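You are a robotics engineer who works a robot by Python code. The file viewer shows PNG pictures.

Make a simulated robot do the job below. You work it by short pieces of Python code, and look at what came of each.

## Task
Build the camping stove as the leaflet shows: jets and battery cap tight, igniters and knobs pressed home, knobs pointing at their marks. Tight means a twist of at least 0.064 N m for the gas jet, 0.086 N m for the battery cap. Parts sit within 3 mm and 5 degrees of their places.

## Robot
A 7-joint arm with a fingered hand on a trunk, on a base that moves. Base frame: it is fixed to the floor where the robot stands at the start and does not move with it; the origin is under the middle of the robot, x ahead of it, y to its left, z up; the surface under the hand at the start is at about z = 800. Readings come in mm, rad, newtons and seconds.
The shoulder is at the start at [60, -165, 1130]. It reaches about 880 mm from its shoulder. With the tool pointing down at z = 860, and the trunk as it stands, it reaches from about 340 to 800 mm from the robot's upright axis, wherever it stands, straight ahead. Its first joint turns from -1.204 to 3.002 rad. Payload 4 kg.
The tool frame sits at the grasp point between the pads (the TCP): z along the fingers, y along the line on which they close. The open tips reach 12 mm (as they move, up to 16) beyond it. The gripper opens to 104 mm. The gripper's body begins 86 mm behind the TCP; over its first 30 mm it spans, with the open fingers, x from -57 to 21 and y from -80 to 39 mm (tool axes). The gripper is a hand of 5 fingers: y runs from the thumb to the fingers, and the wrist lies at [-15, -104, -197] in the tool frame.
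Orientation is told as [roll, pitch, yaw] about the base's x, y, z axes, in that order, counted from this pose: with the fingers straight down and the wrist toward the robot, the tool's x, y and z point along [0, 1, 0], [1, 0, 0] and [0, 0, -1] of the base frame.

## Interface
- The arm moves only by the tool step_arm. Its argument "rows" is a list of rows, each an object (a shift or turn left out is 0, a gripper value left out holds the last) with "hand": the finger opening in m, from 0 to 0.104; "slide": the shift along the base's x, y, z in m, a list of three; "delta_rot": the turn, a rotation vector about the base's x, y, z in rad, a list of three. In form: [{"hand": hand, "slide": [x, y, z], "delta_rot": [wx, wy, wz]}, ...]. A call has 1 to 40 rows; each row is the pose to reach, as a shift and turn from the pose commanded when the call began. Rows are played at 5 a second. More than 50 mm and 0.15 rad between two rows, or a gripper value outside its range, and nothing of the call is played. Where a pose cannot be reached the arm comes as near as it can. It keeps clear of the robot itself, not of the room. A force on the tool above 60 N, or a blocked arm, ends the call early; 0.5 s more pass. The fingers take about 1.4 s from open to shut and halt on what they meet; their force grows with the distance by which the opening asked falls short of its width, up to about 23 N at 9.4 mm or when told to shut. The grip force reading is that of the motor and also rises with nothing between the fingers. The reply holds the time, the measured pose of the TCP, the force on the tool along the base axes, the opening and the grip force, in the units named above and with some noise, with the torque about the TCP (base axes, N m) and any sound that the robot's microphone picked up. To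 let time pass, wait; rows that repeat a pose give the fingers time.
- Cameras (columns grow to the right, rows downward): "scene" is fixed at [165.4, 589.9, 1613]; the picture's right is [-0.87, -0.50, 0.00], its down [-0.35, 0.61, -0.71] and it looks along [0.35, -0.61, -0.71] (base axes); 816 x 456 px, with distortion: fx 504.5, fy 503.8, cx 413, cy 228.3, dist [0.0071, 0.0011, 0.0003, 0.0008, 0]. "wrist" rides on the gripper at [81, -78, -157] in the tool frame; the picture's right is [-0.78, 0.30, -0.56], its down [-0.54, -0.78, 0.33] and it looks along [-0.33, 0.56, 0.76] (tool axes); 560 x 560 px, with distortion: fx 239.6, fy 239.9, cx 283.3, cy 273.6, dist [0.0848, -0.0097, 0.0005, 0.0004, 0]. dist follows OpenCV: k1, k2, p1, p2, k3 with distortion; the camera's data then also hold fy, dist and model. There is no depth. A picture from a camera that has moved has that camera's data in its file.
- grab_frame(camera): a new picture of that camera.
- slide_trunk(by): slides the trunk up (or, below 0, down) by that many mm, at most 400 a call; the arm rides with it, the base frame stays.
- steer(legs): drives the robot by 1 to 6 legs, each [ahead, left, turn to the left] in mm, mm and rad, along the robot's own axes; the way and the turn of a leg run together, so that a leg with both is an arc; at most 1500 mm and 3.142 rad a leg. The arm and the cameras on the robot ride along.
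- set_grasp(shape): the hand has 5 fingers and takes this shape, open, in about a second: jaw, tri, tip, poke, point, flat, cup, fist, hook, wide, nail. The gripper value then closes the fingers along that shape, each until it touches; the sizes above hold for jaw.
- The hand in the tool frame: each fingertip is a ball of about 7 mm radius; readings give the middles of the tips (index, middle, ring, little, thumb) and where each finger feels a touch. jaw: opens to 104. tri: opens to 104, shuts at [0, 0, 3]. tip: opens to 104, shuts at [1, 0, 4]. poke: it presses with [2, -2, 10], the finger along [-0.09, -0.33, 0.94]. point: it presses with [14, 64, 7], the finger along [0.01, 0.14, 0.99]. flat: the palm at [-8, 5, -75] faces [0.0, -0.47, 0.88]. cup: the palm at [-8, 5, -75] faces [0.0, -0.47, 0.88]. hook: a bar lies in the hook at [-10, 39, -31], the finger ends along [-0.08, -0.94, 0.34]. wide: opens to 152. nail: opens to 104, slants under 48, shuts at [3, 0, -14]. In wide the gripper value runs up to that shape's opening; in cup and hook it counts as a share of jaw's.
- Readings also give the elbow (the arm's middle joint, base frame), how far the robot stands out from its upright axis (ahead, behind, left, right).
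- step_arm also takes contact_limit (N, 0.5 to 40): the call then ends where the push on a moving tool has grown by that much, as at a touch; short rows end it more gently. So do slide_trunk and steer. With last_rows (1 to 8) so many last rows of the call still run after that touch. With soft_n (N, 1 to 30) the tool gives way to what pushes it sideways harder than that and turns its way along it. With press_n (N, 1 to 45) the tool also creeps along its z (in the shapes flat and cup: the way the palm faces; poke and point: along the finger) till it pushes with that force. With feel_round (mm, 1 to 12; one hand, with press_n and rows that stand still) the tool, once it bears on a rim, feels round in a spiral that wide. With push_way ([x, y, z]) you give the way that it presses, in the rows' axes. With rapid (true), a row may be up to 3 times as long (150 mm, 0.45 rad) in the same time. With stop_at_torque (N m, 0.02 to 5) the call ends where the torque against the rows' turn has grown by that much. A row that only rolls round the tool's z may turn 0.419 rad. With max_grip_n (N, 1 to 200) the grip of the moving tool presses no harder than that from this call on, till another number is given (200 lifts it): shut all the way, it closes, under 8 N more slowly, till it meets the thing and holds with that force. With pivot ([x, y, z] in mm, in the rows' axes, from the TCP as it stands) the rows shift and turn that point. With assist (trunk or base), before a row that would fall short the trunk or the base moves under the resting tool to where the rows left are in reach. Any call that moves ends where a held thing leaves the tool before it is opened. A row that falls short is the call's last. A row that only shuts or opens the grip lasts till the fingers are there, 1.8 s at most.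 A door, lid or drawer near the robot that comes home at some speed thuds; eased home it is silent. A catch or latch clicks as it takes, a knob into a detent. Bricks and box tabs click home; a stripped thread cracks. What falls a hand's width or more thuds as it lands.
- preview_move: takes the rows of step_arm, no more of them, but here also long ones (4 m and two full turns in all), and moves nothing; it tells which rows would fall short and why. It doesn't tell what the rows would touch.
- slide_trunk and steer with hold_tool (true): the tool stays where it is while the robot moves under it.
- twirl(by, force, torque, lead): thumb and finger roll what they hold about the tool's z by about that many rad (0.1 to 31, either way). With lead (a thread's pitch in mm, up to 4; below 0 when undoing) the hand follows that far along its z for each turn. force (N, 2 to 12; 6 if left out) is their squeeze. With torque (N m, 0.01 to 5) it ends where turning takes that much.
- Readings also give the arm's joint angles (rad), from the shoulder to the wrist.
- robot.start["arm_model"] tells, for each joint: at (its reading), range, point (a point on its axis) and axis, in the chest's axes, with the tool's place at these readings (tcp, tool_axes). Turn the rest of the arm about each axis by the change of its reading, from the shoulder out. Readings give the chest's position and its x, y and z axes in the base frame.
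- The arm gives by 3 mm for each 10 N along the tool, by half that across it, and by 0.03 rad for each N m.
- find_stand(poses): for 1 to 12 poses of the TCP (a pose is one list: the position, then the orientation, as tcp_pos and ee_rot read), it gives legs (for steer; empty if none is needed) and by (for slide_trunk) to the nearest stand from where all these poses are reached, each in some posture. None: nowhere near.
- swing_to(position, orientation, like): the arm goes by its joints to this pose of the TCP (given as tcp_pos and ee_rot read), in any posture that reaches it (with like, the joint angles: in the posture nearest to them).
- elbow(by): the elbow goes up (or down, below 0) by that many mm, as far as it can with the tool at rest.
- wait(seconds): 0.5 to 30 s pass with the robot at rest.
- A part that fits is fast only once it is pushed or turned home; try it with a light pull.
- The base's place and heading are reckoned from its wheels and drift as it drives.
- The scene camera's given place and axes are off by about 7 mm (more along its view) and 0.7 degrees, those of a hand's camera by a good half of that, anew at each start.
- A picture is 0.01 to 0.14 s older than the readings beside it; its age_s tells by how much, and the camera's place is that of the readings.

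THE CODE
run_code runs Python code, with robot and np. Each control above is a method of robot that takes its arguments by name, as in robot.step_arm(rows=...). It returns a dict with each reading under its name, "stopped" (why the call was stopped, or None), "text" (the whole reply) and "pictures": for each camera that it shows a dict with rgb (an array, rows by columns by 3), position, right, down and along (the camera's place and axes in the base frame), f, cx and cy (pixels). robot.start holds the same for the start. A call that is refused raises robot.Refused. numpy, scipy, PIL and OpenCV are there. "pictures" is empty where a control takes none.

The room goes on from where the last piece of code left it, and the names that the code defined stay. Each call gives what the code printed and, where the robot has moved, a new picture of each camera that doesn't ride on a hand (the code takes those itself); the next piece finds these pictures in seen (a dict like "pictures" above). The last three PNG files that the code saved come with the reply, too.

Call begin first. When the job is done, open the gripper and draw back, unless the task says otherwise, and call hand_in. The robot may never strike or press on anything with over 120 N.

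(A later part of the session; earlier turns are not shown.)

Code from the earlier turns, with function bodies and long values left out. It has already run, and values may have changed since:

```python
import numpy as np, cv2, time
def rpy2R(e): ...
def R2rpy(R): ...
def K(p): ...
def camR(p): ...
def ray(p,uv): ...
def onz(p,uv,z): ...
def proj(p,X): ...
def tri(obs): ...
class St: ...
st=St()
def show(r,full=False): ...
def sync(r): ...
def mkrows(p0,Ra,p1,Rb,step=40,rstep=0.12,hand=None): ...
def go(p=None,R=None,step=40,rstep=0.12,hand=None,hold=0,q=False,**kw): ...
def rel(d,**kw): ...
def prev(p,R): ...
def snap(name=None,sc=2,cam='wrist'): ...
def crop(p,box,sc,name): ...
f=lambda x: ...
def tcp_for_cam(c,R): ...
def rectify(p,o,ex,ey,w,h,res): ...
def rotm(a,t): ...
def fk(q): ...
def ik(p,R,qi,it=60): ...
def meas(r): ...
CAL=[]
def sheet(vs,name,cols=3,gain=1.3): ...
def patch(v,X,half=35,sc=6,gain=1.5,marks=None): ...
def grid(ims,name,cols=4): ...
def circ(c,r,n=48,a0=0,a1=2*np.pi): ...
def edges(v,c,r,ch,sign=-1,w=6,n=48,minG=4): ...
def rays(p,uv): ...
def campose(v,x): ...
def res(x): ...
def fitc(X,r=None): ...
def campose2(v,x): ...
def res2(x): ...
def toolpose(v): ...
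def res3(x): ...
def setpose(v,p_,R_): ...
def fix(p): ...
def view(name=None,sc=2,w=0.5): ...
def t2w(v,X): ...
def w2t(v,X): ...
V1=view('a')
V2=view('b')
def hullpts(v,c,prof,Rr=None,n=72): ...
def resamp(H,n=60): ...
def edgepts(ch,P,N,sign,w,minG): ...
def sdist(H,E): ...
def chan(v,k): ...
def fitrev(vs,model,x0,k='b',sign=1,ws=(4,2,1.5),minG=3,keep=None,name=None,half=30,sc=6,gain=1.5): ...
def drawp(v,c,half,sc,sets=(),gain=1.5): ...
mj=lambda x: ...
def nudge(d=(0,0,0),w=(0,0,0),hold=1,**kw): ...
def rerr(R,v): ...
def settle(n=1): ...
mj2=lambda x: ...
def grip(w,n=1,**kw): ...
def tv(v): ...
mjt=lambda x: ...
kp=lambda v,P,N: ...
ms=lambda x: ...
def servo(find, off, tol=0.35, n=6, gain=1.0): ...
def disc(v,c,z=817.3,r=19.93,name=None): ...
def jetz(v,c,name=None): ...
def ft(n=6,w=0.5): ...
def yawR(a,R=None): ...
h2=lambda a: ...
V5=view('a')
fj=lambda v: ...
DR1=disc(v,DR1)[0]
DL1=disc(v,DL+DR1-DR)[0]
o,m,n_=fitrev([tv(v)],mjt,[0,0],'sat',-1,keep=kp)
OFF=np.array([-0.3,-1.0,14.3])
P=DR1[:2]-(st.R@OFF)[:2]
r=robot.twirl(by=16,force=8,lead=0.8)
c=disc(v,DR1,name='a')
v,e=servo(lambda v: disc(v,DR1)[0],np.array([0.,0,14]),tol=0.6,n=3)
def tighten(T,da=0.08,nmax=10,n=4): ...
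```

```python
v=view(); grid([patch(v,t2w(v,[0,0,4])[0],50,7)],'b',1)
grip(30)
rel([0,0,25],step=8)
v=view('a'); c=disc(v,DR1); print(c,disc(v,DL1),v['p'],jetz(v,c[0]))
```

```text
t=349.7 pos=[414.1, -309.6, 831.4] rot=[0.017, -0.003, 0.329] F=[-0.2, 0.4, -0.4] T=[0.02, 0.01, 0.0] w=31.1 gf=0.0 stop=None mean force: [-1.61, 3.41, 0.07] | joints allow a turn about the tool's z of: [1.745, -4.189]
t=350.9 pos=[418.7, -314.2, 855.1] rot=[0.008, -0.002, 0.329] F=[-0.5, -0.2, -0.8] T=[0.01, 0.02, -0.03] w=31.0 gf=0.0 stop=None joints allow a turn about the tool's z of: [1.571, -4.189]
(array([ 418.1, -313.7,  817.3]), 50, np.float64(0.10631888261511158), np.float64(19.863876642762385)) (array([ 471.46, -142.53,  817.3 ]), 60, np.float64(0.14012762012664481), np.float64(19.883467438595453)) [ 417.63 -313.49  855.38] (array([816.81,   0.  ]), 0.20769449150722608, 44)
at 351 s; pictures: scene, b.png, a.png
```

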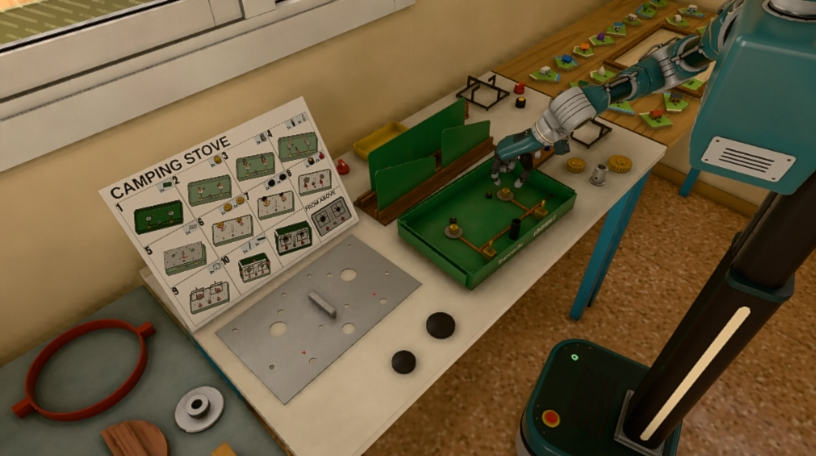

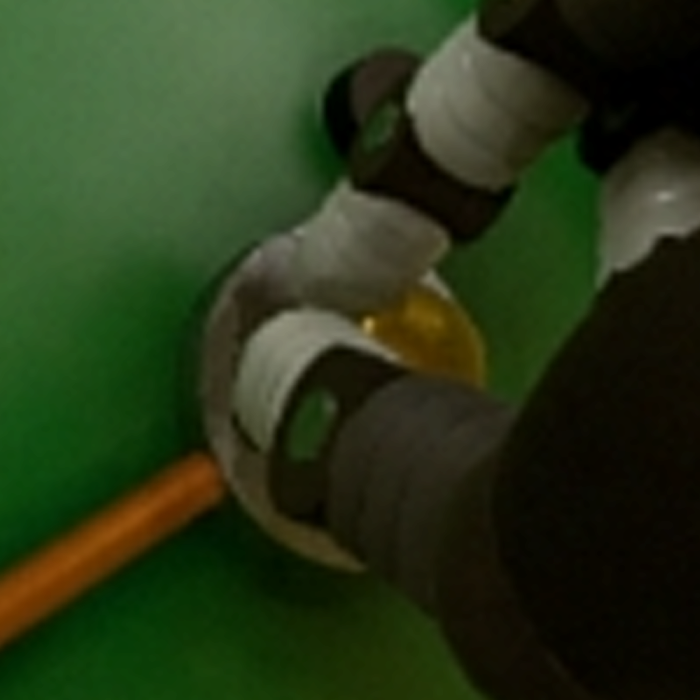

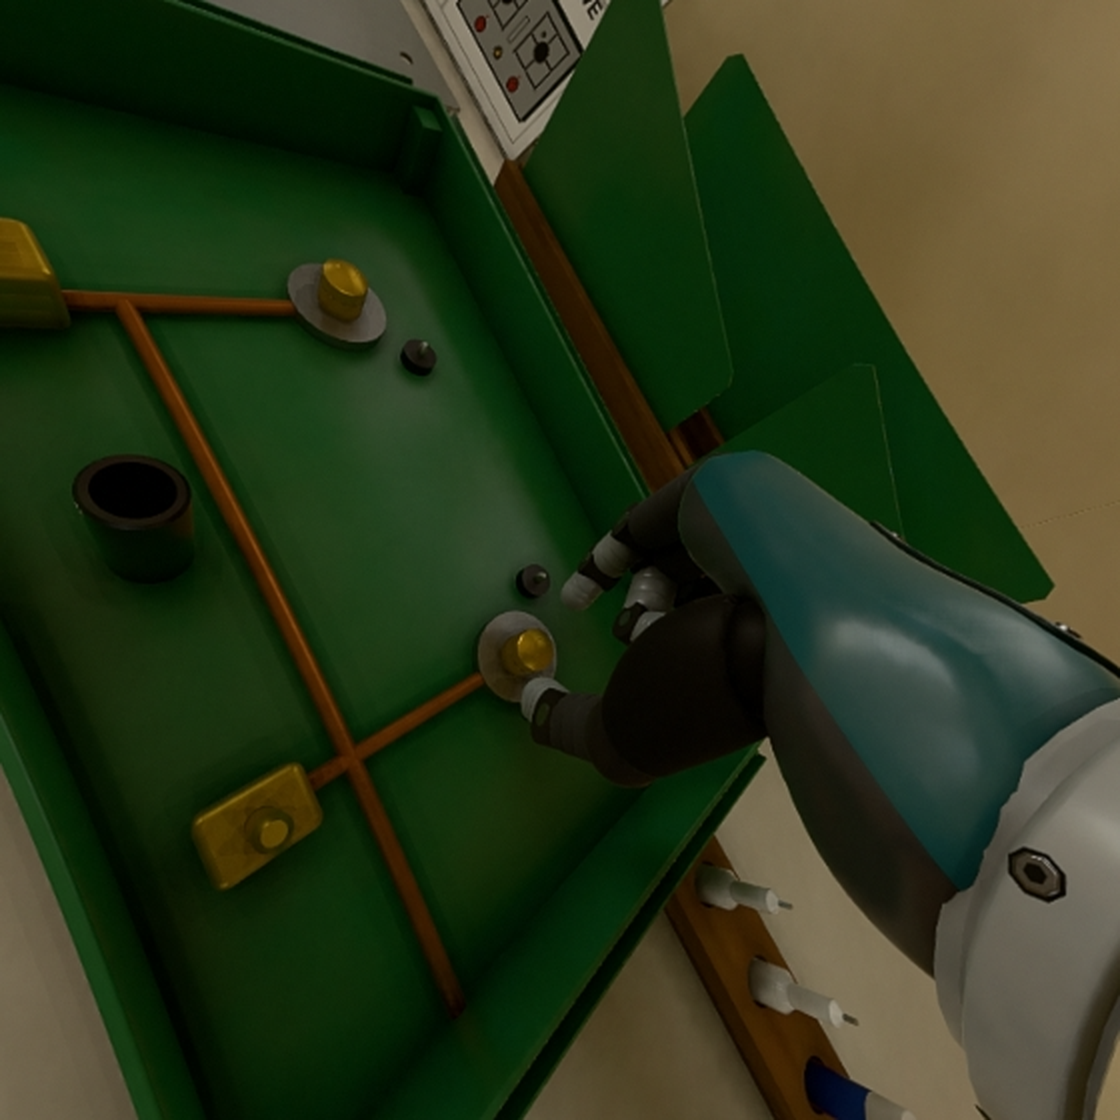

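```python
go([418,-313.7,850],rpy2R([0,0,0.8])); settle()
v,e=servo(lambda v: disc(v,DR1)[0],np.array([1.0,0,14]),tol=0.5,n=3)
go(np.r_[st.p[:2],831.3+st.p[2]-v['p'][2]],step=5,contact_limit=3)
v,e=servo(lambda v: disc(v,DR1)[0],np.array([1.0,0,14]),tol=0.6,n=3)
grip(0,2,max_grip_n=16)
tighten(0.098,da=0.07,nmax=4,n=5)
print(ft(8))
grip(30)
rel([0,0,25],step=8)
```

```text
t=352.9 pos=[417.5, -315.9, 848.8] rot=[0.001, 0.002, 0.807] F=[-0.4, 0.2, -0.3] T=[-0.01, 0.01, -0.01] w=31.0 gf=0.1 stop=None joints allow a turn about the tool's z of: [2.094, -3.665]
servo 0 [ 417.04 -314.15  817.3 ] err [ 0.7  -2.28] z 849.3 rot [-2.13 -2.36 -3.11]
servo 1 [ 417.88 -313.83  817.3 ] err [0.68 0.68] z 851.0 rot [-2.48 -2.17 -4.42]
servo 2 [ 417.93 -313.87  817.3 ] err [0.78 0.63] z 851.0 rot [-2.54 -2.2  -4.42]
t=357.9 pos=[418.1, -314.8, 830.2] rot=[0.003, 0.0, 0.804] F=[0.5, 0.9, -0.4] T=[-0.01, 0.03, -0.03] w=31.0 gf=0.0 stop=None joints allow a turn about the tool's z of: [2.094, -3.665]
servo 0 [ 417.05 -314.26  817.3 ] err [-0.83 -0.33] z 830.7 rot [-2.08 -2.41 -3.95]
servo 1 [ 418.23 -314.15  817.3 ] err [ 0.71 -0.08] z 831.4 rot [-2.99 -2.46 -3.46]
servo 2 [ 418.15 -314.2   817.3 ] err [ 0.62 -0.25] z 831.5 rot [-3.08 -2.37 -3.53]
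t=362.6 pos=[419.5, -316.5, 830.2] rot=[0.001, -0.001, 0.803] F=[2.8, -0.5, 0.8] T=[0.03, -0.05, -0.08] w=13.4 gf=16.0 stop=None mean force: [0.55, 0.27, 0.09] | touch: [[2.7, 9.6, 4.0], -, -, -, [2.1, -8.4, 3.5]] | joints allow a turn about the tool's z of: [2.094, -3.665]
0.729 13.3 [ 2.96 -1.64  0.04] -0.002000000000000001 ['touch: [[3.7, 9.7, 4.3], -, -, -, [2.1, -8.7, 2.5]]'] []
0.668 13.2 [ 3.1  -1.32  0.46] 0.062 ['touch: [[5.0, 9.4, 4.7], -, -, -, [3.8, -8.0, 3.0]]'] []
0.594 13.2 [ 1.4  -2.92  0.34] 0.092 ['touch: [[5.4, 8.5, 3.7], -, -, -, [3.3, -8.8, 2.8]]'] []
0.529 13.2 [ 0.96 -1.94 -0.24] 0.08399999999999999 ['touch: [[3.7, 9.0, 4.3], -, -, -, [3.1, -7.3, 2.9]]'] []
(array([ 1.71, -2.39,  0.18]), array([-0.  , -0.01,  0.1 ]), array([0.02, 0.02, 0.02]))
t=381.4 pos=[419.1, -315.4, 831.4] rot=[0.003, 0.0, 0.525] F=[0.1, 0.5, 0.4] T=[0.0, 0.02, -0.03] w=28.8 gf=0.1 stop=None mean force: [0.48, -0.88, -0.43] | joints allow a turn about the tool's z of: [1.92, -4.014]
t=382.6 pos=[418.0, -315.9, 855.4] rot=[0.001, 0.0, 0.525] F=[0.0, -0.2, -0.3] T=[-0.01, 0.0, -0.02] w=28.9 gf=0.0 stop=None joints allow a turn about the tool's z of: [1.745, -4.014]
at 383 s; pictures: scene
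```

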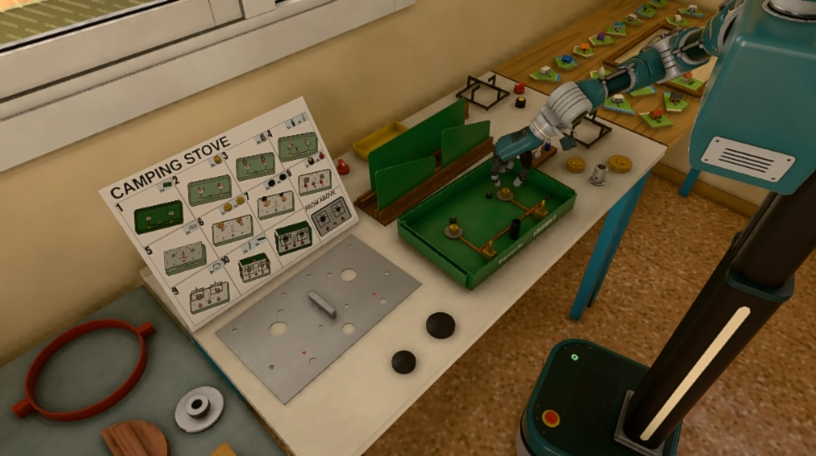

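```python
T2top,e_=tri([(V1,h2((518,798))),(V2,h2((489,804))),(CAL[4],(348,501)),(CAL[9],(216,425))]);print(T2top,e_)
mt=lambda x: ([x[0],x[1],0],[(x[3],x[2])])
print('bore',fitrev([V1,V2,CAL[4],CAL[9]],mt,[*T2top,9],'l',1,ws=(3,1.5),name='a',half=36,sc=6))
grid([patch(v,T2top-[0,0,20],36,6,1.6,marks=np.vstack([circ(T2top,13.5,24),circ(np.r_[T2top[:2],800.4],17.5,24)])) for v in (V1,V2,CAL[4],CAL[9],CAL[2],CAL[3])],'b',3)
```

```text
[ 240.5  -494.42  841.85] [1.4071360375954203, 1.5848606003391152, 3.7369965245644656, 2.9858253952193654]
bore (array([ 240.94, -494.35,  845.75,    9.68]), 0.16312697201294668, 240)
at 383 s; pictures: a.png, b.png
```

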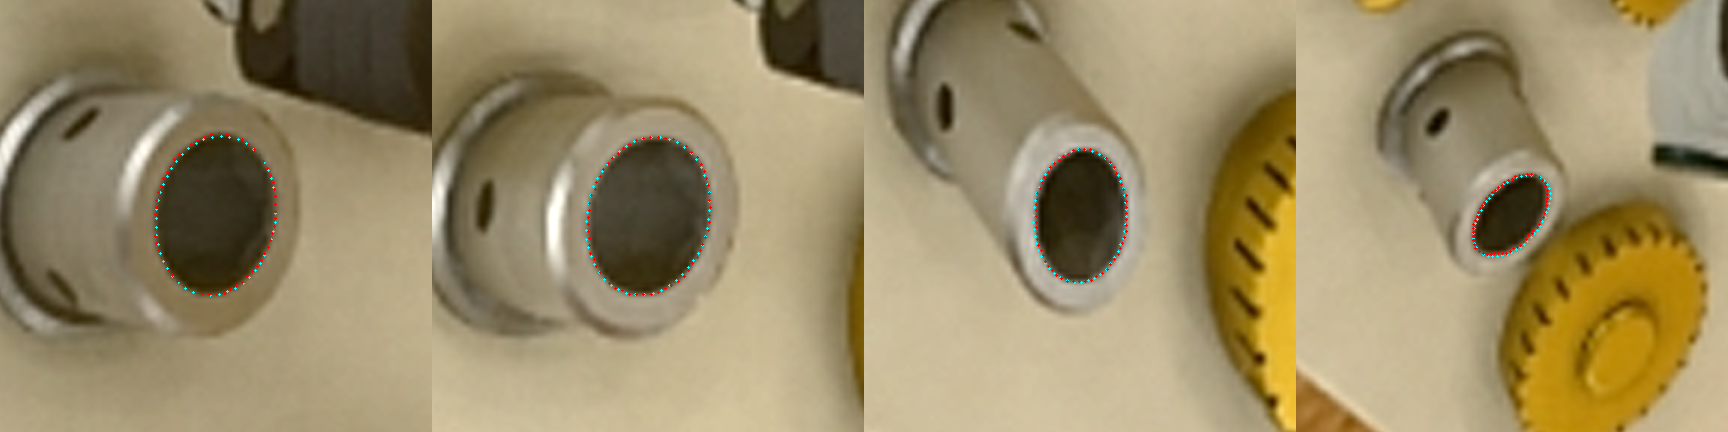

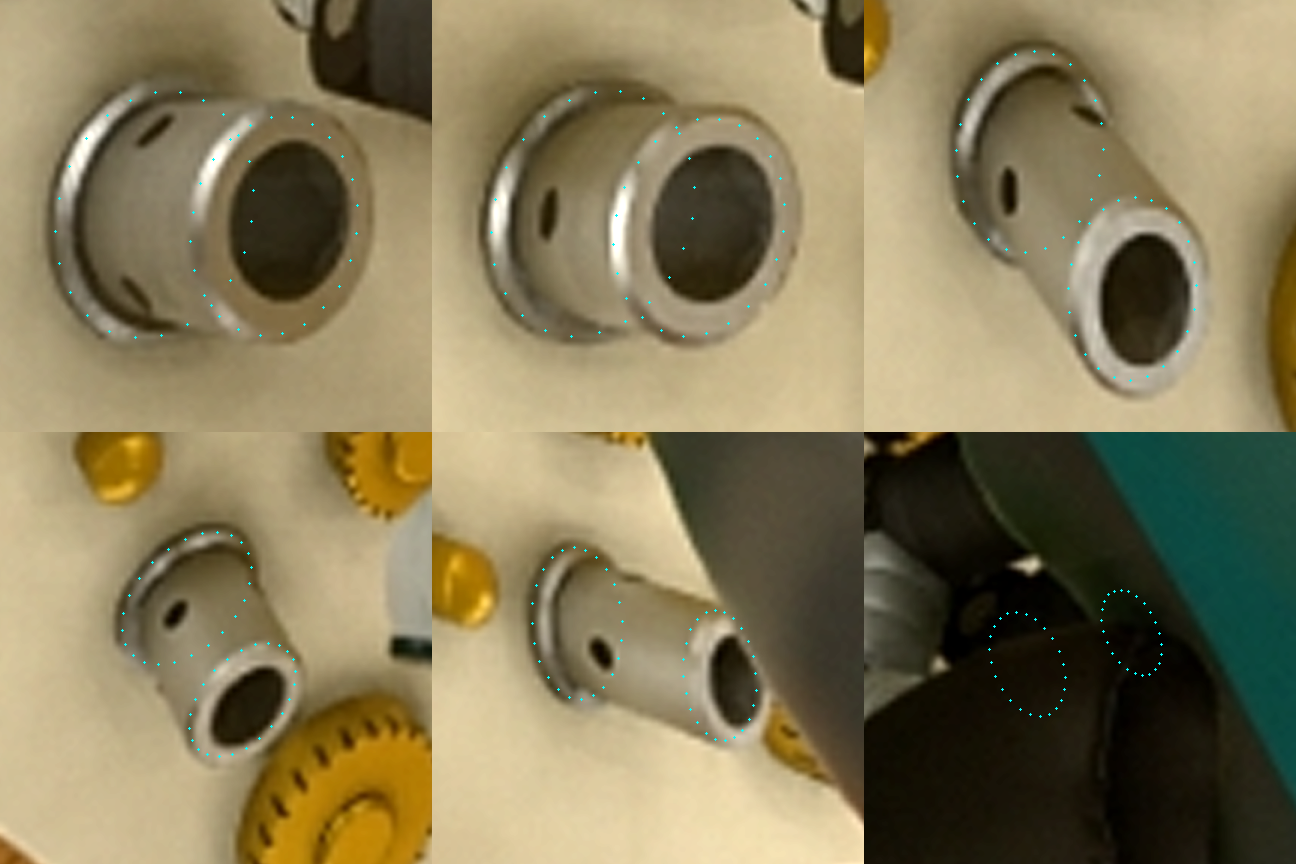

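```python
T1=onz(V5,h2((523,816)),845.9);print(T1)
rel([0,0,90])
go([T1[0],T1[1],950],rpy2R([0,0,0.4]),hand=48)
go([T1[0],T1[1],885],step=25); settle()
mb=lambda x: ([x[0],x[1],0],[(9.68,845.9)])
def fbore(v,c,z=845.9,name=None):
    x,m,n_=fitrev([v],lambda x:([x[0],x[1],0],[(9.68,z)]),c[:2],'l',1,ws=(5,2,1.5),name=name,half=50,sc=7,minG=2); return np.r_[x,z]
v=view('b'); T1=fbore(v,T1,name='a'); print(T1,v['p'],v['r']['joint angles'])
```

```text
[ 442.42 -744.19  845.9 ]
t=383.8 pos=[419.0, -315.2, 945.7] rot=[0.001, 0.0, 0.525] F=[-0.5, -1.1, 0.1] T=[-0.03, 0.0, 0.02] w=28.9 gf=0.0 stop=None joints allow a turn about the tool's z of: [0.873, -4.014]
t=386.5 pos=[441.1, -744.6, 950.2] rot=[0.001, -0.004, 0.405] F=[0.5, 0.2, 0.3] T=[0.02, -0.02, 0.0] w=46.3 gf=0.1 stop=None joints allow a turn about the tool's z of: [0.175, -2.443]
t=388.2 pos=[442.3, -745.5, 885.0] rot=[0.001, -0.002, 0.405] F=[0.0, -0.3, 0.2] T=[0.01, 0.01, 0.0] w=46.3 gf=0.1 stop=None joints allow a turn about the tool's z of: [0.175, -2.269]
[ 440.8  -744.24  845.9 ] [ 441.75 -743.7   885.84] [0.513, 1.543, -1.075, 1.499, 2.175, -0.492, -0.909]
at 390 s; pictures: scene, b.png, a.png
```

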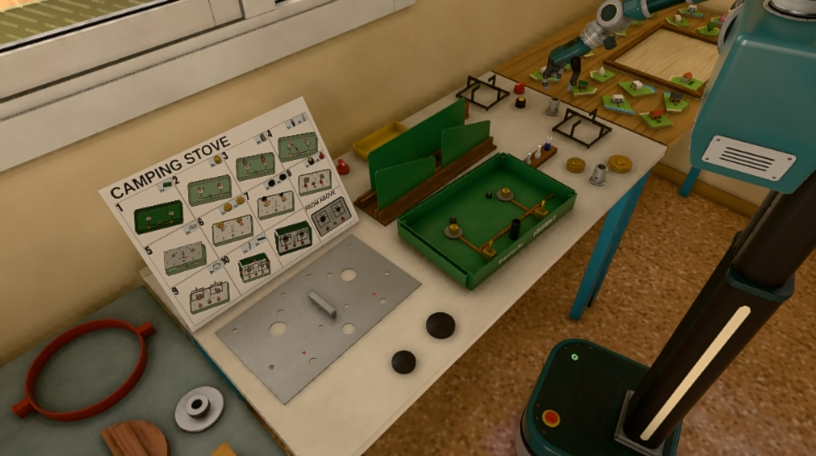

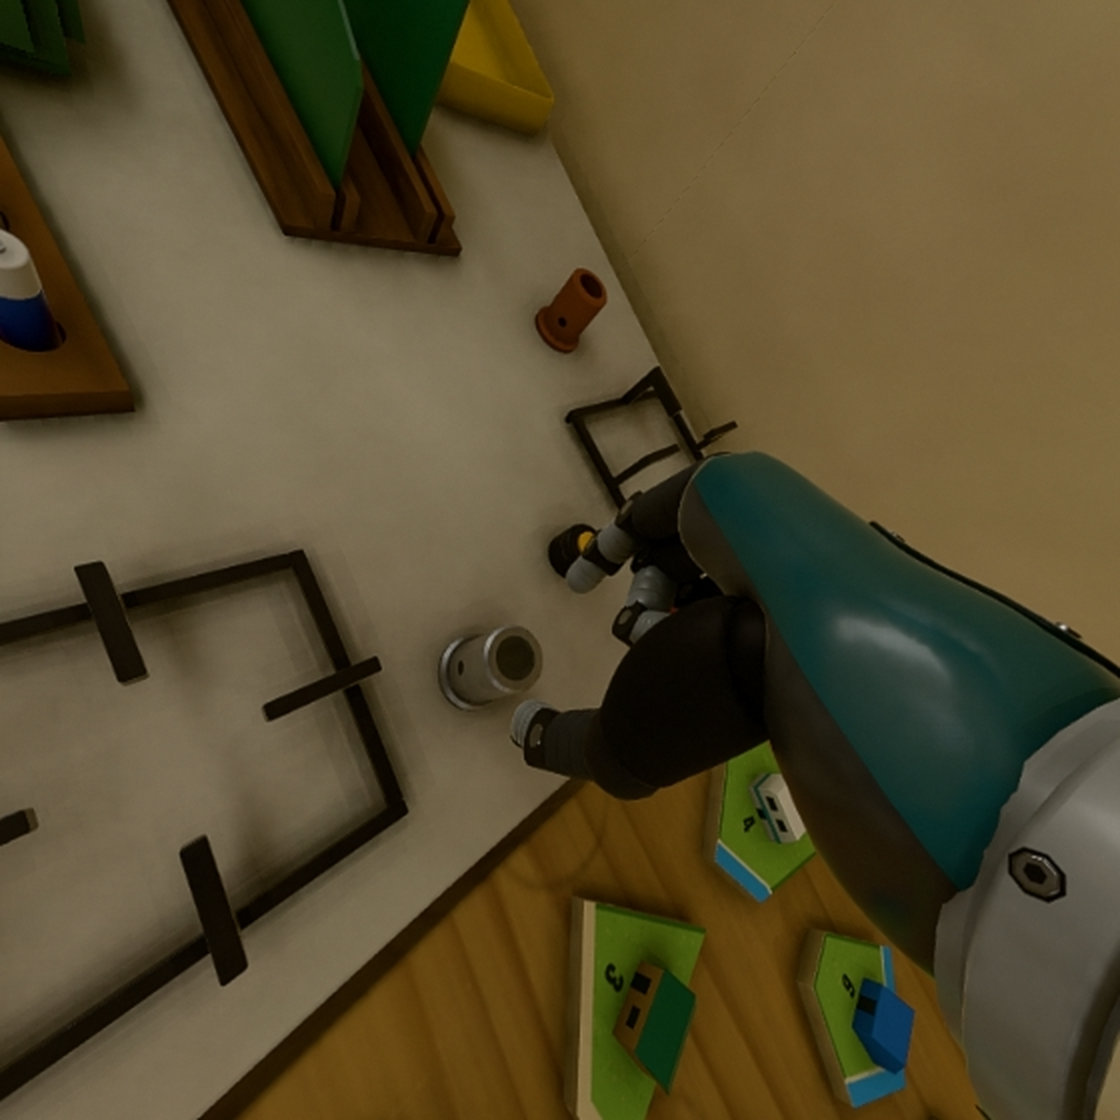

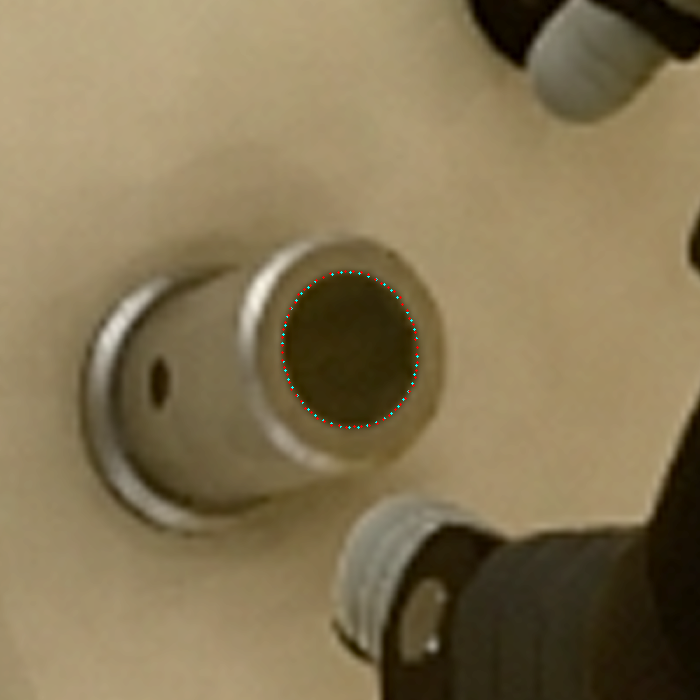

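```python
def descend(find,z,off=(0.5,0,0),zh=None,tol=0.7,n=3):
    if zh is not None:
        go(np.r_[st.p[:2],zh],step=15,contact_limit=3)
        v,e=servo(find,np.array(off,float),tol=tol,n=n)
        dz=st.p[2]-v['p'][2]
    else: dz=0
    r=go(np.r_[st.p[:2],z+0.5*dz],step=5,contact_limit=3)
    if r['stopped']: raise Exception('touch')
    v,e=servo(find,np.array(off,float),tol=tol,n=n); return v
Vp=descend(lambda v:fbore(v,T1),840,zh=860)
print(Vp['p'],w2t(Vp,fbore(Vp,T1)))
ZT=Vp['p'][2]-845.9
grip(0,2,max_grip_n=9)
Vg=view()
rel([0,0,30],step=8)
Vh=view(); ob=fbore(tv(Vh),[0,0],ZT);print(fbore(tv(Vg),[0,0],ZT),ob)
grid([patch(tv(v),[0,0,15],45,7,2,marks=np.vstack([circ(ob,9.68,24),circ(ob+[0,0,45.5],18.3,36)])) for v in (Vp,Vg,Vh)],'a',3)
```

```text
t=391.1 pos=[443.4, -744.4, 860.0] rot=[-0.001, 0.007, 0.396] F=[-0.3, 0.1, 0.6] T=[-0.02, 0.03, 0.0] w=46.3 gf=0.1 stop=None joints allow a turn about the tool's z of: [0.175, -2.269]
servo 0 [ 441.25 -744.51  845.9 ] err [-0.43 -0.99] z 860.3 rot [ 5.83 -4.72  3.58]
servo 1 [ 440.4  -744.46  845.9 ] err [-1.1   0.13] z 859.4 rot [ 5.64 -4.22  4.32]
servo 2 [ 441.61 -744.3   845.9 ] err [0.28 0.23] z 860.7 rot [ 6.17 -5.2   4.02]
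t=395.0 pos=[441.7, -743.4, 840.3] rot=[-0.001, 0.007, 0.396] F=[-0.4, 0.3, -0.9] T=[0.0, 0.02, 0.0] w=46.3 gf=0.0 stop=None joints allow a turn about the tool's z of: [0.175, -2.269]
servo 0 [ 440.68 -743.58  845.9 ] err [-0.34 -0.38] z 839.7 rot [ 4.92 -5.2   4.4 ]
[ 441.21 -743.66  839.74] [ 0.26 -0.5  -6.16]
t=397.4 pos=[441.5, -743.5, 840.4] rot=[-0.003, 0.007, 0.396] F=[-0.8, 0.2, -0.8] T=[-0.04, -0.01, 0.02] w=24.3 gf=8.7 stop=None mean force: [-0.11, -0.06, -0.05] | touch: [[1.3, 12.8, 3.8], -, -, -, [0.1, -16.3, 2.7]] | joints allow a turn about the tool's z of: [0.175, -2.269]
t=399.1 pos=[441.5, -744.5, 869.9] rot=[-0.003, 0.007, 0.396] F=[0.2, -0.2, -0.3] T=[-0.01, 0.03, -0.05] w=22.8 gf=8.8 stop=None touch: [[0.9, 13.1, 4.4], -, -, -, [-0.4, -16.4, 2.8]] | joints allow a turn about the tool's z of: [0.175, -2.269]
[ 0.54 -1.79 -6.16] [ 0.58 -1.82 -6.16]
at 400 s; pictures: scene, a.png
```

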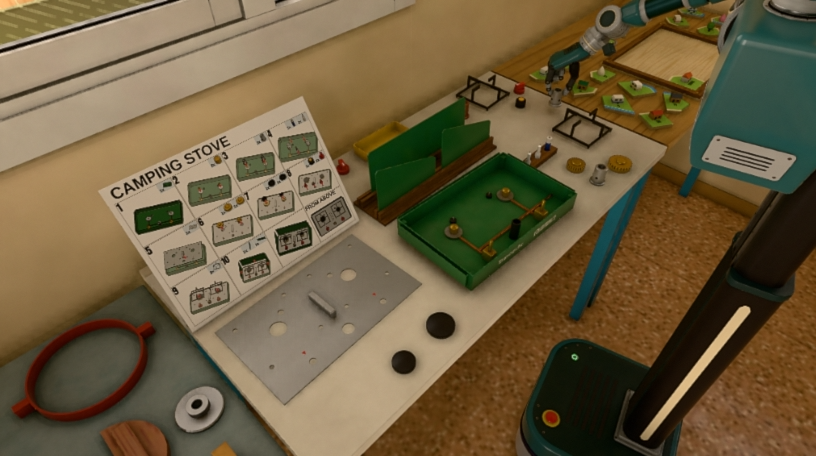

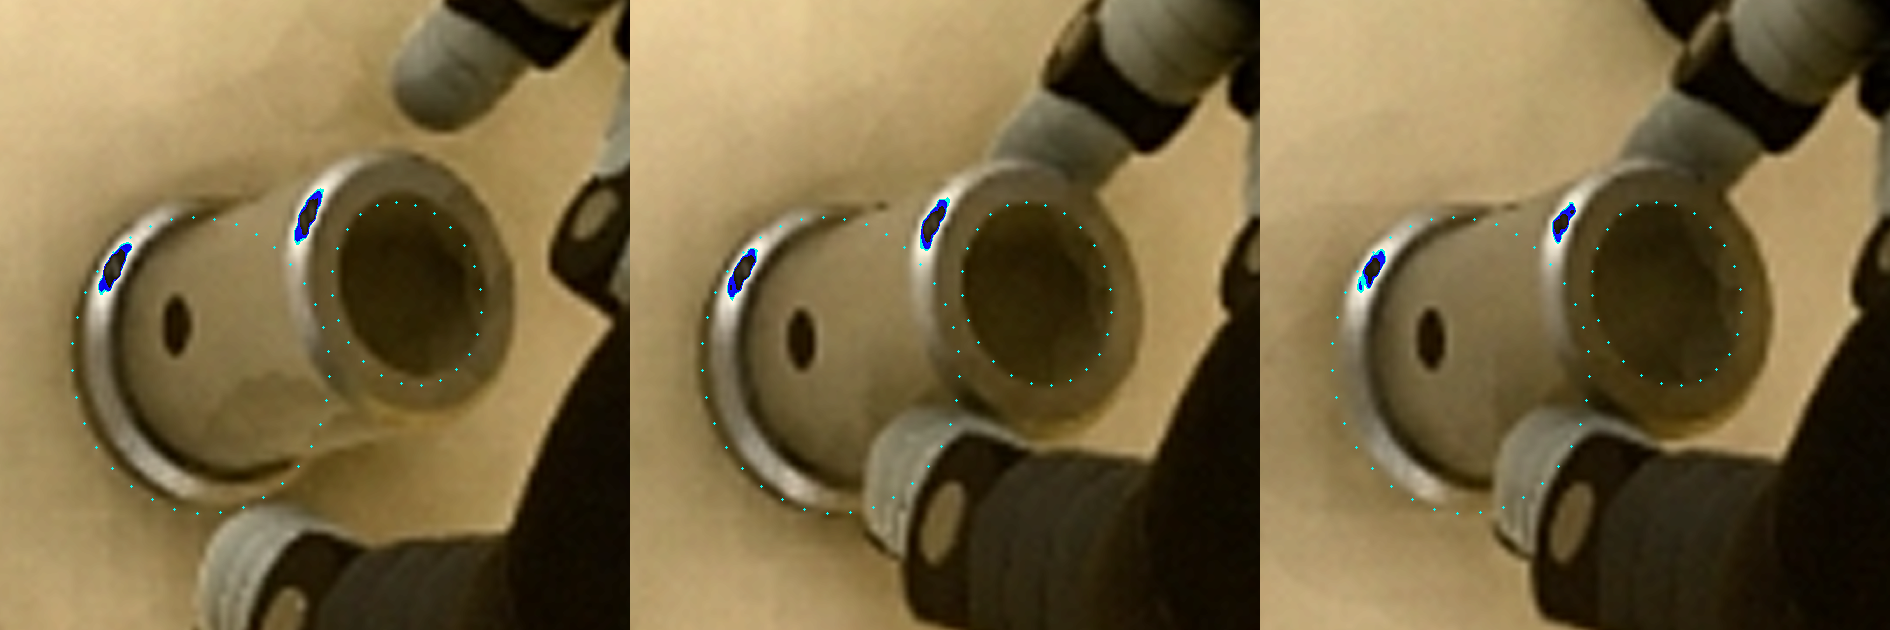

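```python
def patch(v,X,half=35,sc=6,gain=1.5,marks=None):
    return drawp(v,proj(v,X)[0],half,sc,[] if marks is None else [(proj(v,marks),(0,255,255))],float(gain))
rel([0,0,90])
OFF=np.array([0.4,-1.5,39.3])
R=rpy2R([0,0,0.6]); P=DL1[:2]-(R@OFF)[:2]
go([420,-400,970],R)
go([P[0],P[1],950]); print(st.last['joint angles'])
go([P[0],P[1],900],step=25); settle()
go([P[0],P[1],876],step=12,contact_limit=3)
v,e=servo(lambda v: disc(v,DL1,name='a')[0],OFF,tol=0.45,n=5)
print(fbore(tv(v),[0,0],ZT),disc(v,DL1))
```

```text
t=400.7 pos=[440.6, -745.1, 958.4] rot=[-0.003, 0.007, 0.396] F=[-0.9, -0.2, -1.1] T=[0.02, 0.01, 0.0] w=22.8 gf=8.9 stop=None touch: [[1.4, 13.5, 4.1], -, -, -, [0.8, -16.2, 2.6]] | joints allow a turn about the tool's z of: [0.175, -2.443]
t=403.5 pos=[421.2, -401.4, 971.5] rot=[0.0, 0.007, 0.597] F=[1.0, -0.5, -0.5] T=[-0.01, 0.02, 0.0] w=22.8 gf=9.3 stop=None touch: [[1.1, 14.0, 4.5], -, -, -, [0.1, -16.3, 3.5]] | joints allow a turn about the tool's z of: [1.222, -3.665]
t=405.5 pos=[473.9, -142.2, 951.0] rot=[-0.002, 0.008, 0.597] F=[0.2, -0.7, -0.4] T=[0.0, 0.01, 0.0] w=22.8 gf=8.4 stop=None touch: [[0.7, 13.2, 4.4], -, -, -, [0.3, -16.7, 3.2]] | joints allow a turn about the tool's z of: [0.873, -3.665]
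[0.841, 0.316, -1.166, 1.93, 0.511, -1.419, 0.721]
t=406.4 pos=[473.0, -140.1, 901.5] rot=[0.001, 0.005, 0.598] F=[0.4, 0.1, -0.5] T=[0.0, 0.0, 0.03] w=20.9 gf=8.7 stop=None touch: [[0.8, 15.3, 5.3], -, -, -, [0.1, -14.7, 2.6]] | joints allow a turn about the tool's z of: [1.222, -3.491]
t=408.7 pos=[471.7, -141.8, 875.4] rot=[0.0, -0.002, 0.606] F=[-0.2, -0.3, 0.3] T=[-0.01, 0.01, 0.0] w=20.8 gf=8.8 stop=None touch: [[1.3, 15.2, 4.9], -, -, -, [-0.5, -15.0, 2.8]] | joints allow a turn about the tool's z of: [1.396, -3.491]
servo 0 [ 470.03 -142.21  817.3 ] err [-1.11 -0.51] z 876.0 rot [-1.4   0.81 -5.86]
servo 1 [ 471.   -141.46  817.3 ] err [ 0.1 -0.2] z 876.2 rot [-1.13  1.65 -6.17]
[ 1.04 -0.96 -6.16] (array([ 471.  , -141.46,  817.3 ]), 40, np.float64(0.10602827419188543), np.float64(20.065235805373476))
at 411 s; pictures: scene, a.png
```

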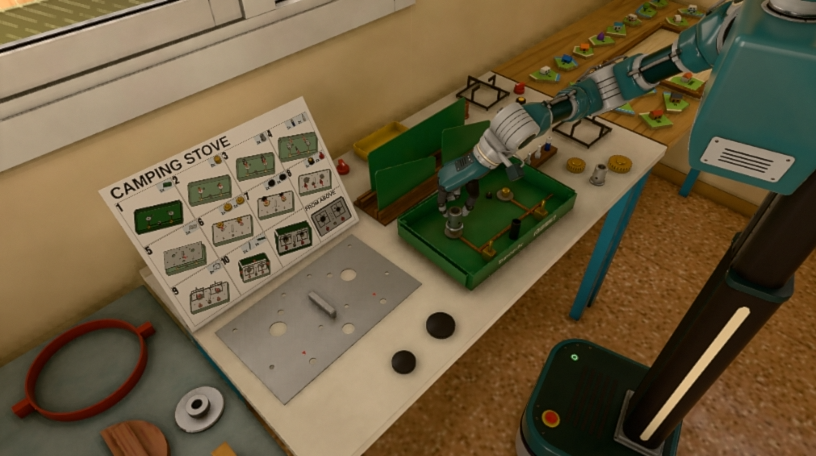

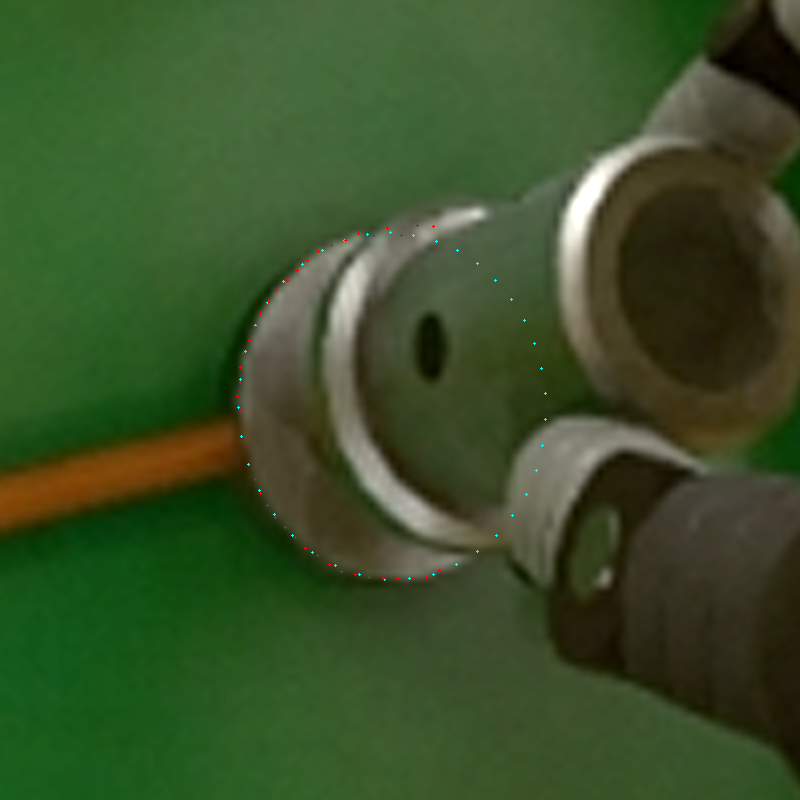

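```python
v=view()
for u in (Vh,v):
    x,m,n_=fitrev([tv(u)],lambda x:([x[0],x[1],0],[(9.68,x[2])]),[0.8,-1.4,ZT],'l',1,ws=(3,1.5),minG=2);print(x,m,n_)
ob=fbore(tv(v),[0,0],ZT)
grid([patch(tv(u),[0,0,15],45,9,1.8,marks=np.vstack([circ(o_,9.68,24),circ(o_+[0,0,45.5],18.3,36)])) for u,o_ in ((Vh,np.array([.58,-1.82,ZT])),(v,ob))],'a',2)
print(v['r']['fingertips'],Vh['r']['fingertips'])
```

```text
[ 1.01 -2.23 -7.01] 0.14156523339678984 58
[ 0.18 -0.89 -4.99] 0.12213217445963664 59
[[-0.7, 18.1, 5.5], [-8.3, -3.1, -58.9], [-24.4, -4.1, -66.3], [-37.1, -5.1, -70.7], [0.7, -21.1, 3.0]] [[0.2, 17.4, 4.0], [-8.3, -3.1, -58.9], [-24.4, -4.1, -66.3], [-37.1, -5.1, -70.7], [0.1, -19.9, 3.0]]
at 411 s; pictures: scene, a.png
```

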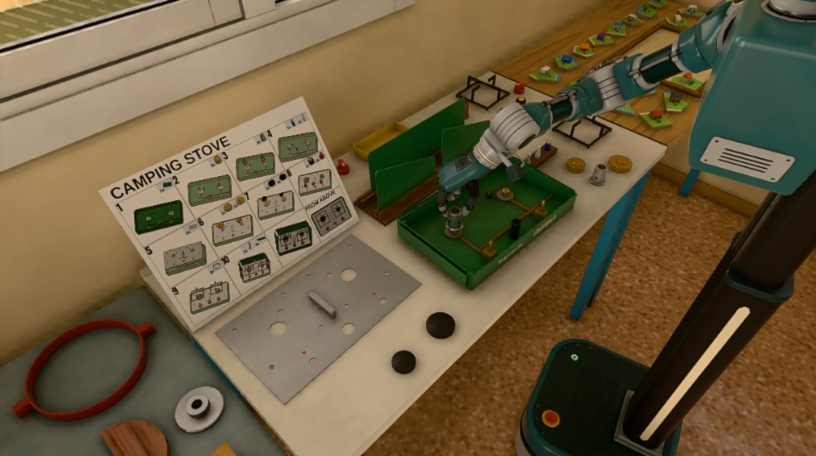

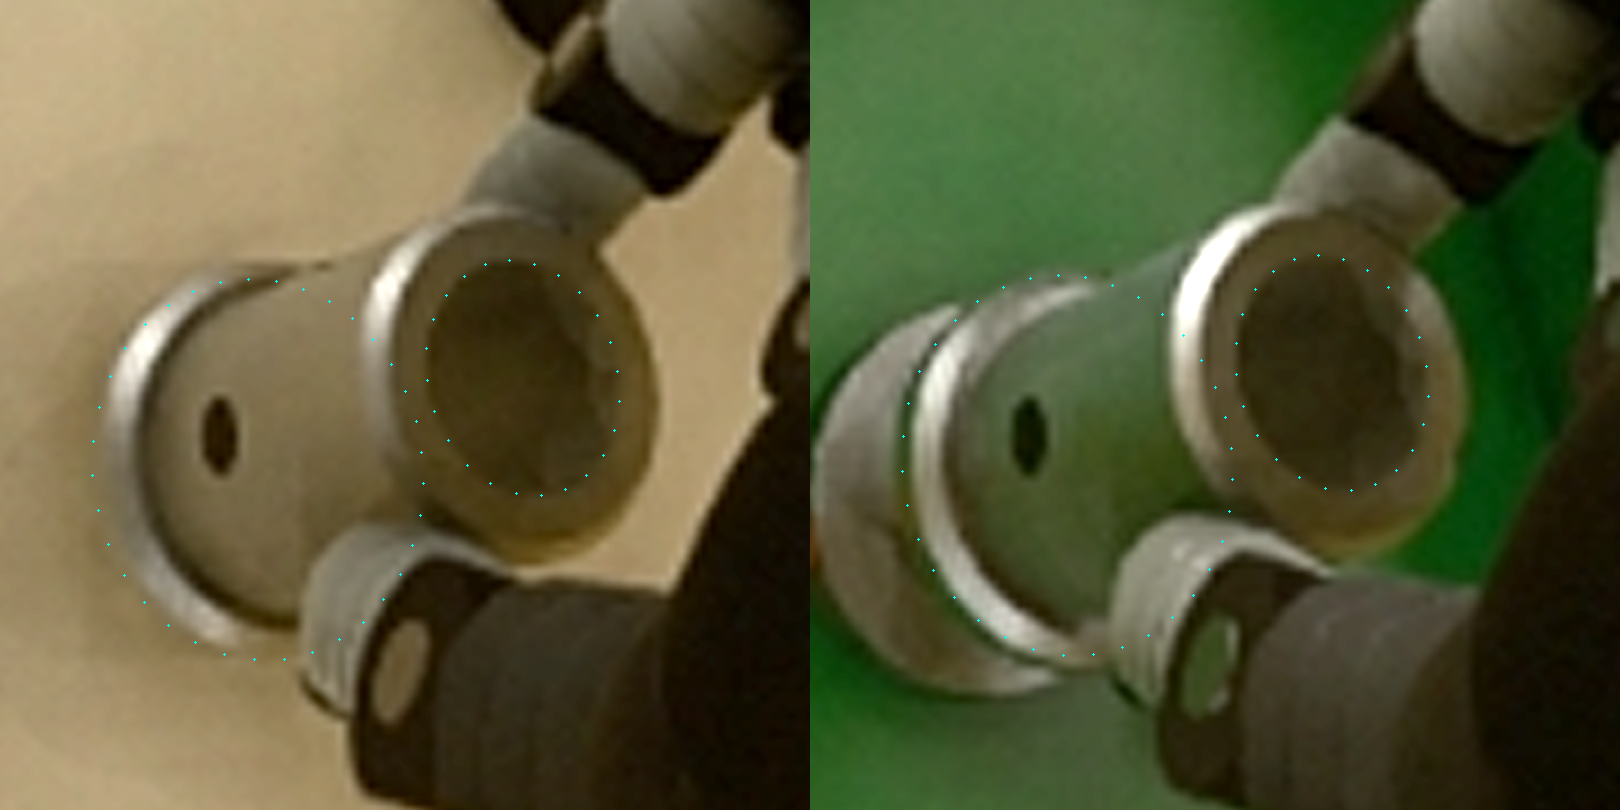

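```python
r=rel([0,0,-23],step=1.5,contact_limit=2.5)
v=view(); print(v['p'],v['r']['ft_force'],v['r']['torque'],fbore(tv(v),[0,0],ZT))
grid([patch(tv(v),[0,0,15],50,9,1.8)],'a',1)
```

```text
t=414.6 pos=[471.5, -142.9, 856.2] rot=[0.0, -0.004, 0.606] F=[-0.6, -1.1, 1.2] T=[0.03, -0.05, 0.01] w=20.2 gf=8.8 stop=stopped in row 16: the force on the tool changed by as much as was asked; the commanded pose now lies on the row's line, as far along as the tool got touch: [[0.3, 12.9, 5.0], -, -, -, [-1.0, -16.0, 2.9]] | joints allow a turn about the tool's z of: [1.396, -3.491] | stopped in row 16: the force on the tool changed by as much as was asked; the commanded pose now lies on the row's line, as far along as the tool got
[ 471.84 -142.43  856.45] [-0.1, 0.3, 0.4] [0.03, -0.03, 0.02] [ 0.03 -1.5  -6.16]
at 415 s; pictures: scene, a.png
```

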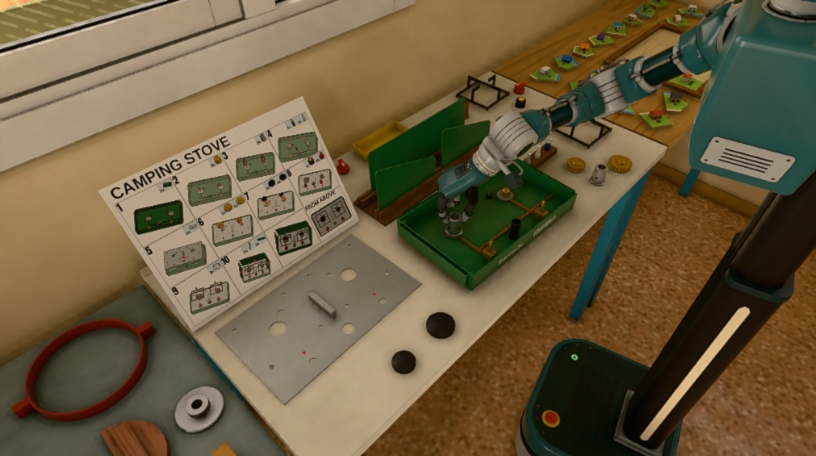

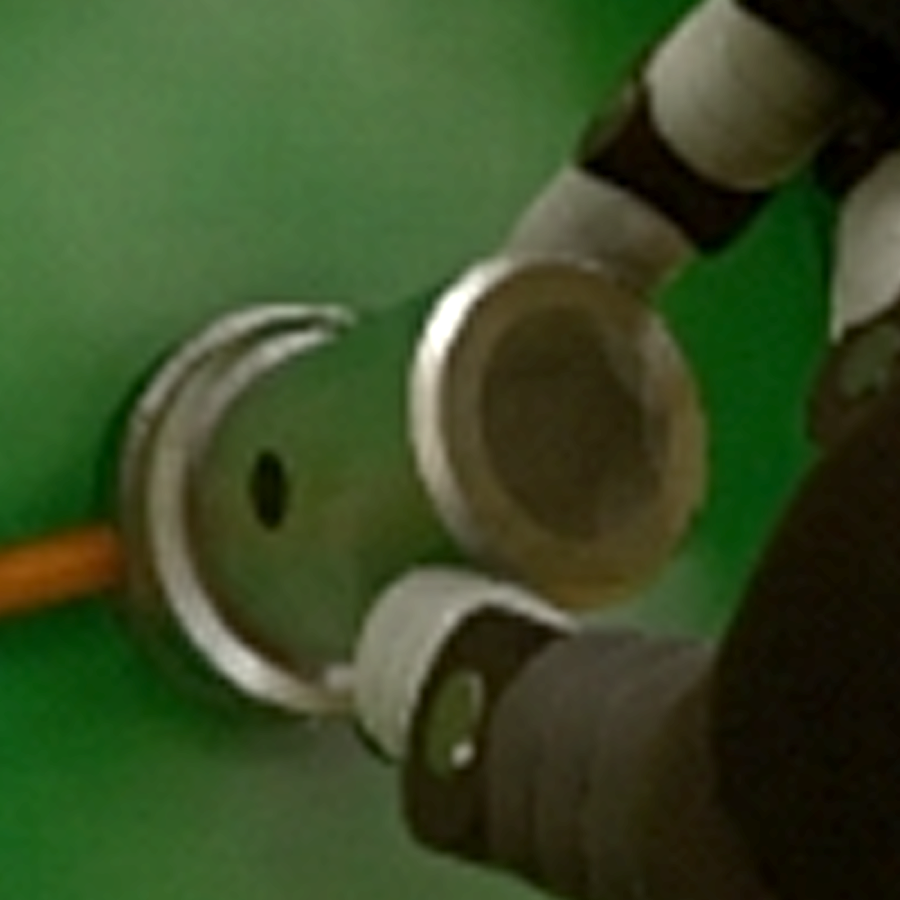

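```python
grip(46)
rel([0,0,35],step=10)
v=view(); print('bore',fitrev([v],lambda x:([x[0],x[1],0],[(9.68,862.6)]),DL1[:2],'l',1,ws=(3,1.5),minG=2,name='a',half=50,sc=7),DL1)
rel([0,0,60])
T2=np.array([241.5,-494.5,845.9])
R=rpy2R([0,0,0.9])
go([380,-400,950],R)
prev([T2[0],T2[1],840],R)
go([T2[0],T2[1],920],R); print(st.last['joint angles'],st.last['elbow'])
```

```text
t=416.9 pos=[471.6, -143.1, 855.8] rot=[0.0, -0.002, 0.606] F=[0.2, -0.8, -0.6] T=[0.0, -0.02, 0.03] w=47.7 gf=0.1 stop=None mean force: [0.0, -0.08, 0.08] | joints allow a turn about the tool's z of: [1.396, -3.491]
t=418.1 pos=[470.8, -142.5, 891.2] rot=[0.0, -0.002, 0.606] F=[-0.5, 0.3, -0.5] T=[-0.01, 0.01, 0.01] w=47.7 gf=0.1 stop=None joints allow a turn about the tool's z of: [1.222, -3.491]
bore (array([ 470.19, -143.13]), 0.09581280141129866, 60) [ 471.69 -141.38  817.3 ]
t=419.5 pos=[471.5, -142.9, 950.1] rot=[0.0, -0.004, 0.606] F=[-1.1, 0.1, -0.1] T=[0.01, 0.01, 0.02] w=47.7 gf=0.0 stop=None joints allow a turn about the tool's z of: [0.873, -3.665]
t=421.4 pos=[379.4, -400.9, 949.5] rot=[-0.006, -0.003, 0.898] F=[-0.2, -0.3, -0.3] T=[0.01, 0.04, 0.02] w=47.7 gf=0.1 stop=None joints allow a turn about the tool's z of: [1.396, -3.665]
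every row is in reach
fingertips at the last pose, as now bent (base frame): [[261.0, -471.0, 836.0], [246.0, -503.0, 887.0], [257.0, -516.0, 896.0], [265.0, -523.0, 902.0], [222.0, -519.0, 837.0]]
t=423.0 pos=[242.1, -494.0, 920.7] rot=[-0.004, -0.001, 0.894] F=[-0.7, -0.3, 0.2] T=[0.0, 0.04, -0.03] w=47.7 gf=0.1 stop=None joints allow a turn about the tool's z of: [0.0, 0.0]
[0.365, 1.855, -1.306, 2.466, 0.808, -0.171, 0.126] [37.5, -748.2, 1349.9]
at 423 s; pictures: scene, a.png
```

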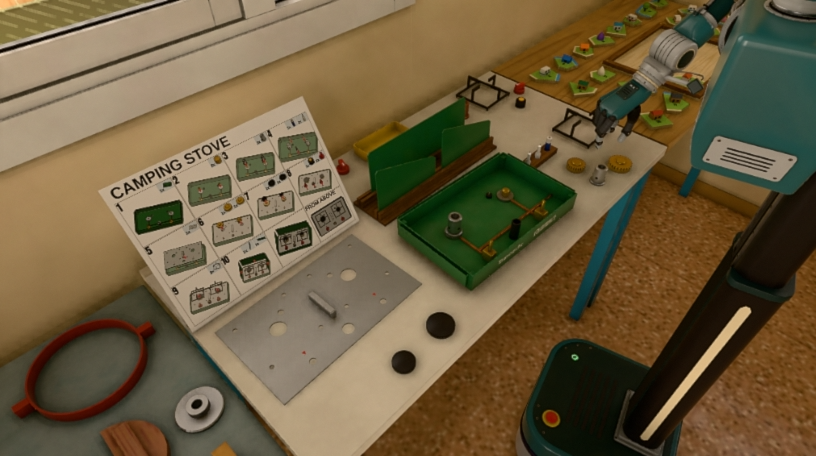

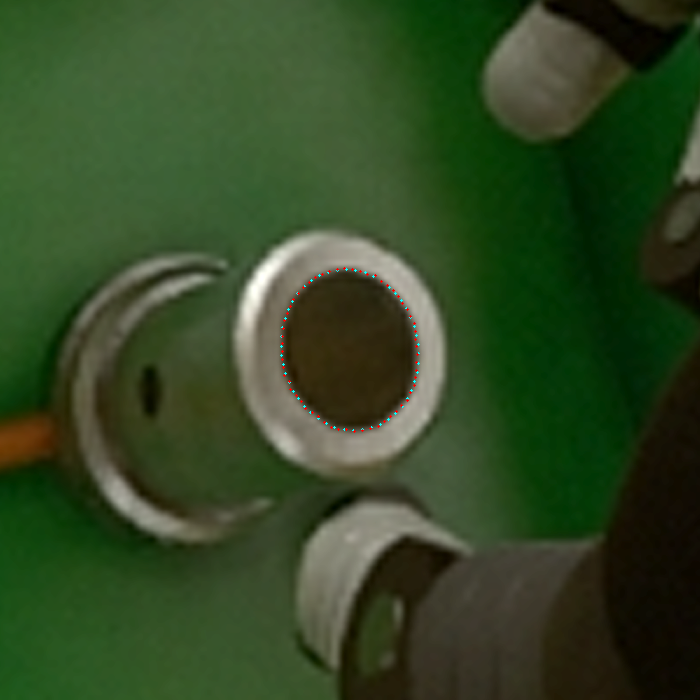

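```python
go([T2[0],T2[1],885],step=20); settle()
v=view('b'); T2=fbore(v,T2); print(T2)
go([T2[0],T2[1],865],step=20)
Vp=descend(lambda v:fbore(v,T2),840,off=(0.5,-1.0,0),zh=860)
ZT=Vp['p'][2]-845.9; print(w2t(Vp,fbore(Vp,T2)))
grip(0,2,max_grip_n=7)
Vg=view()
rel([0,0,30],step=8)
Vh=view(); ob=fbore(tv(Vh),[0,0],ZT);print(fbore(tv(Vg),[0,0],ZT),ob)
grid([patch(tv(v),[0,0,15],45,7,1.8,marks=np.vstack([circ(ob,9.68,24),circ(ob+[0,0,45.5],18.3,36)])) for v in (Vg,Vh)],'a',2)
```

```text
t=423.7 pos=[243.5, -494.7, 883.9] rot=[-0.003, -0.001, 0.896] F=[0.0, -0.1, 0.0] T=[0.03, 0.02, 0.02] w=47.7 gf=0.1 stop=None joints allow a turn about the tool's z of: [0.0, 0.0]
[ 241.58 -494.28  845.9 ]
t=426.0 pos=[240.8, -495.0, 865.5] rot=[-0.004, 0.001, 0.895] F=[0.0, 0.1, -0.1] T=[-0.04, -0.01, 0.03] w=47.7 gf=0.2 stop=None joints allow a turn about the tool's z of: [0.0, 0.0]
t=426.6 pos=[240.8, -495.8, 861.4] rot=[-0.004, 0.001, 0.895] F=[0.3, 0.3, -0.3] T=[0.01, -0.01, 0.02] w=47.7 gf=0.1 stop=None joints allow a turn about the tool's z of: [0.0, 0.0]
servo 0 [ 242.19 -494.81  845.9 ] err [2.14 0.49] z 861.1 rot [3.27 3.13 5.22]
servo 1 [ 243.23 -495.    845.9 ] err [ 0.37 -0.06] z 861.4 rot [3.27 2.06 4.95]
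t=429.5 pos=[243.6, -493.2, 840.8] rot=[-0.004, 0.001, 0.895] F=[0.0, 0.5, 0.4] T=[-0.02, 0.02, 0.01] w=47.7 gf=0.0 stop=None joints allow a turn about the tool's z of: [0.0, 0.0]
servo 0 [ 238.86 -494.17  845.9 ] err [-4.07 -0.22] z 841.0 rot [3.1  2.17 5.34]
servo 1 [ 242.67 -494.32  845.9 ] err [ 4.93 -0.84] z 840.9 rot [3.6  2.44 4.17]
servo 2 [ 242.   -494.59  845.9 ] err [-0.36 -0.36] z 840.4 rot [3.82 2.78 4.02]
[ 0.53 -1.51 -5.47]
t=433.9 pos=[243.4, -493.6, 840.6] rot=[-0.004, 0.001, 0.895] F=[-0.4, 0.0, -0.1] T=[-0.01, -0.01, -0.05] w=27.5 gf=6.7 stop=None mean force: [0.03, 0.25, -0.15] | touch: [[0.4, 16.6, 4.0], -, -, -, [1.2, -14.0, 3.1]] | joints allow a turn about the tool's z of: [0.0, 0.0]
t=435.7 pos=[244.8, -494.8, 869.8] rot=[-0.003, 0.002, 0.899] F=[-0.5, 0.1, -1.4] T=[0.02, 0.04, 0.01] w=26.6 gf=7.2 stop=None touch: [[0.0, 15.8, 3.7], -, -, -, [0.9, -14.2, 2.5]] | joints allow a turn about the tool's z of: [0.0, 0.0]
[ 0.78  0.83 -5.47] [ 0.73  0.9  -5.47]
at 436 s; pictures: scene, b.png, a.png
```

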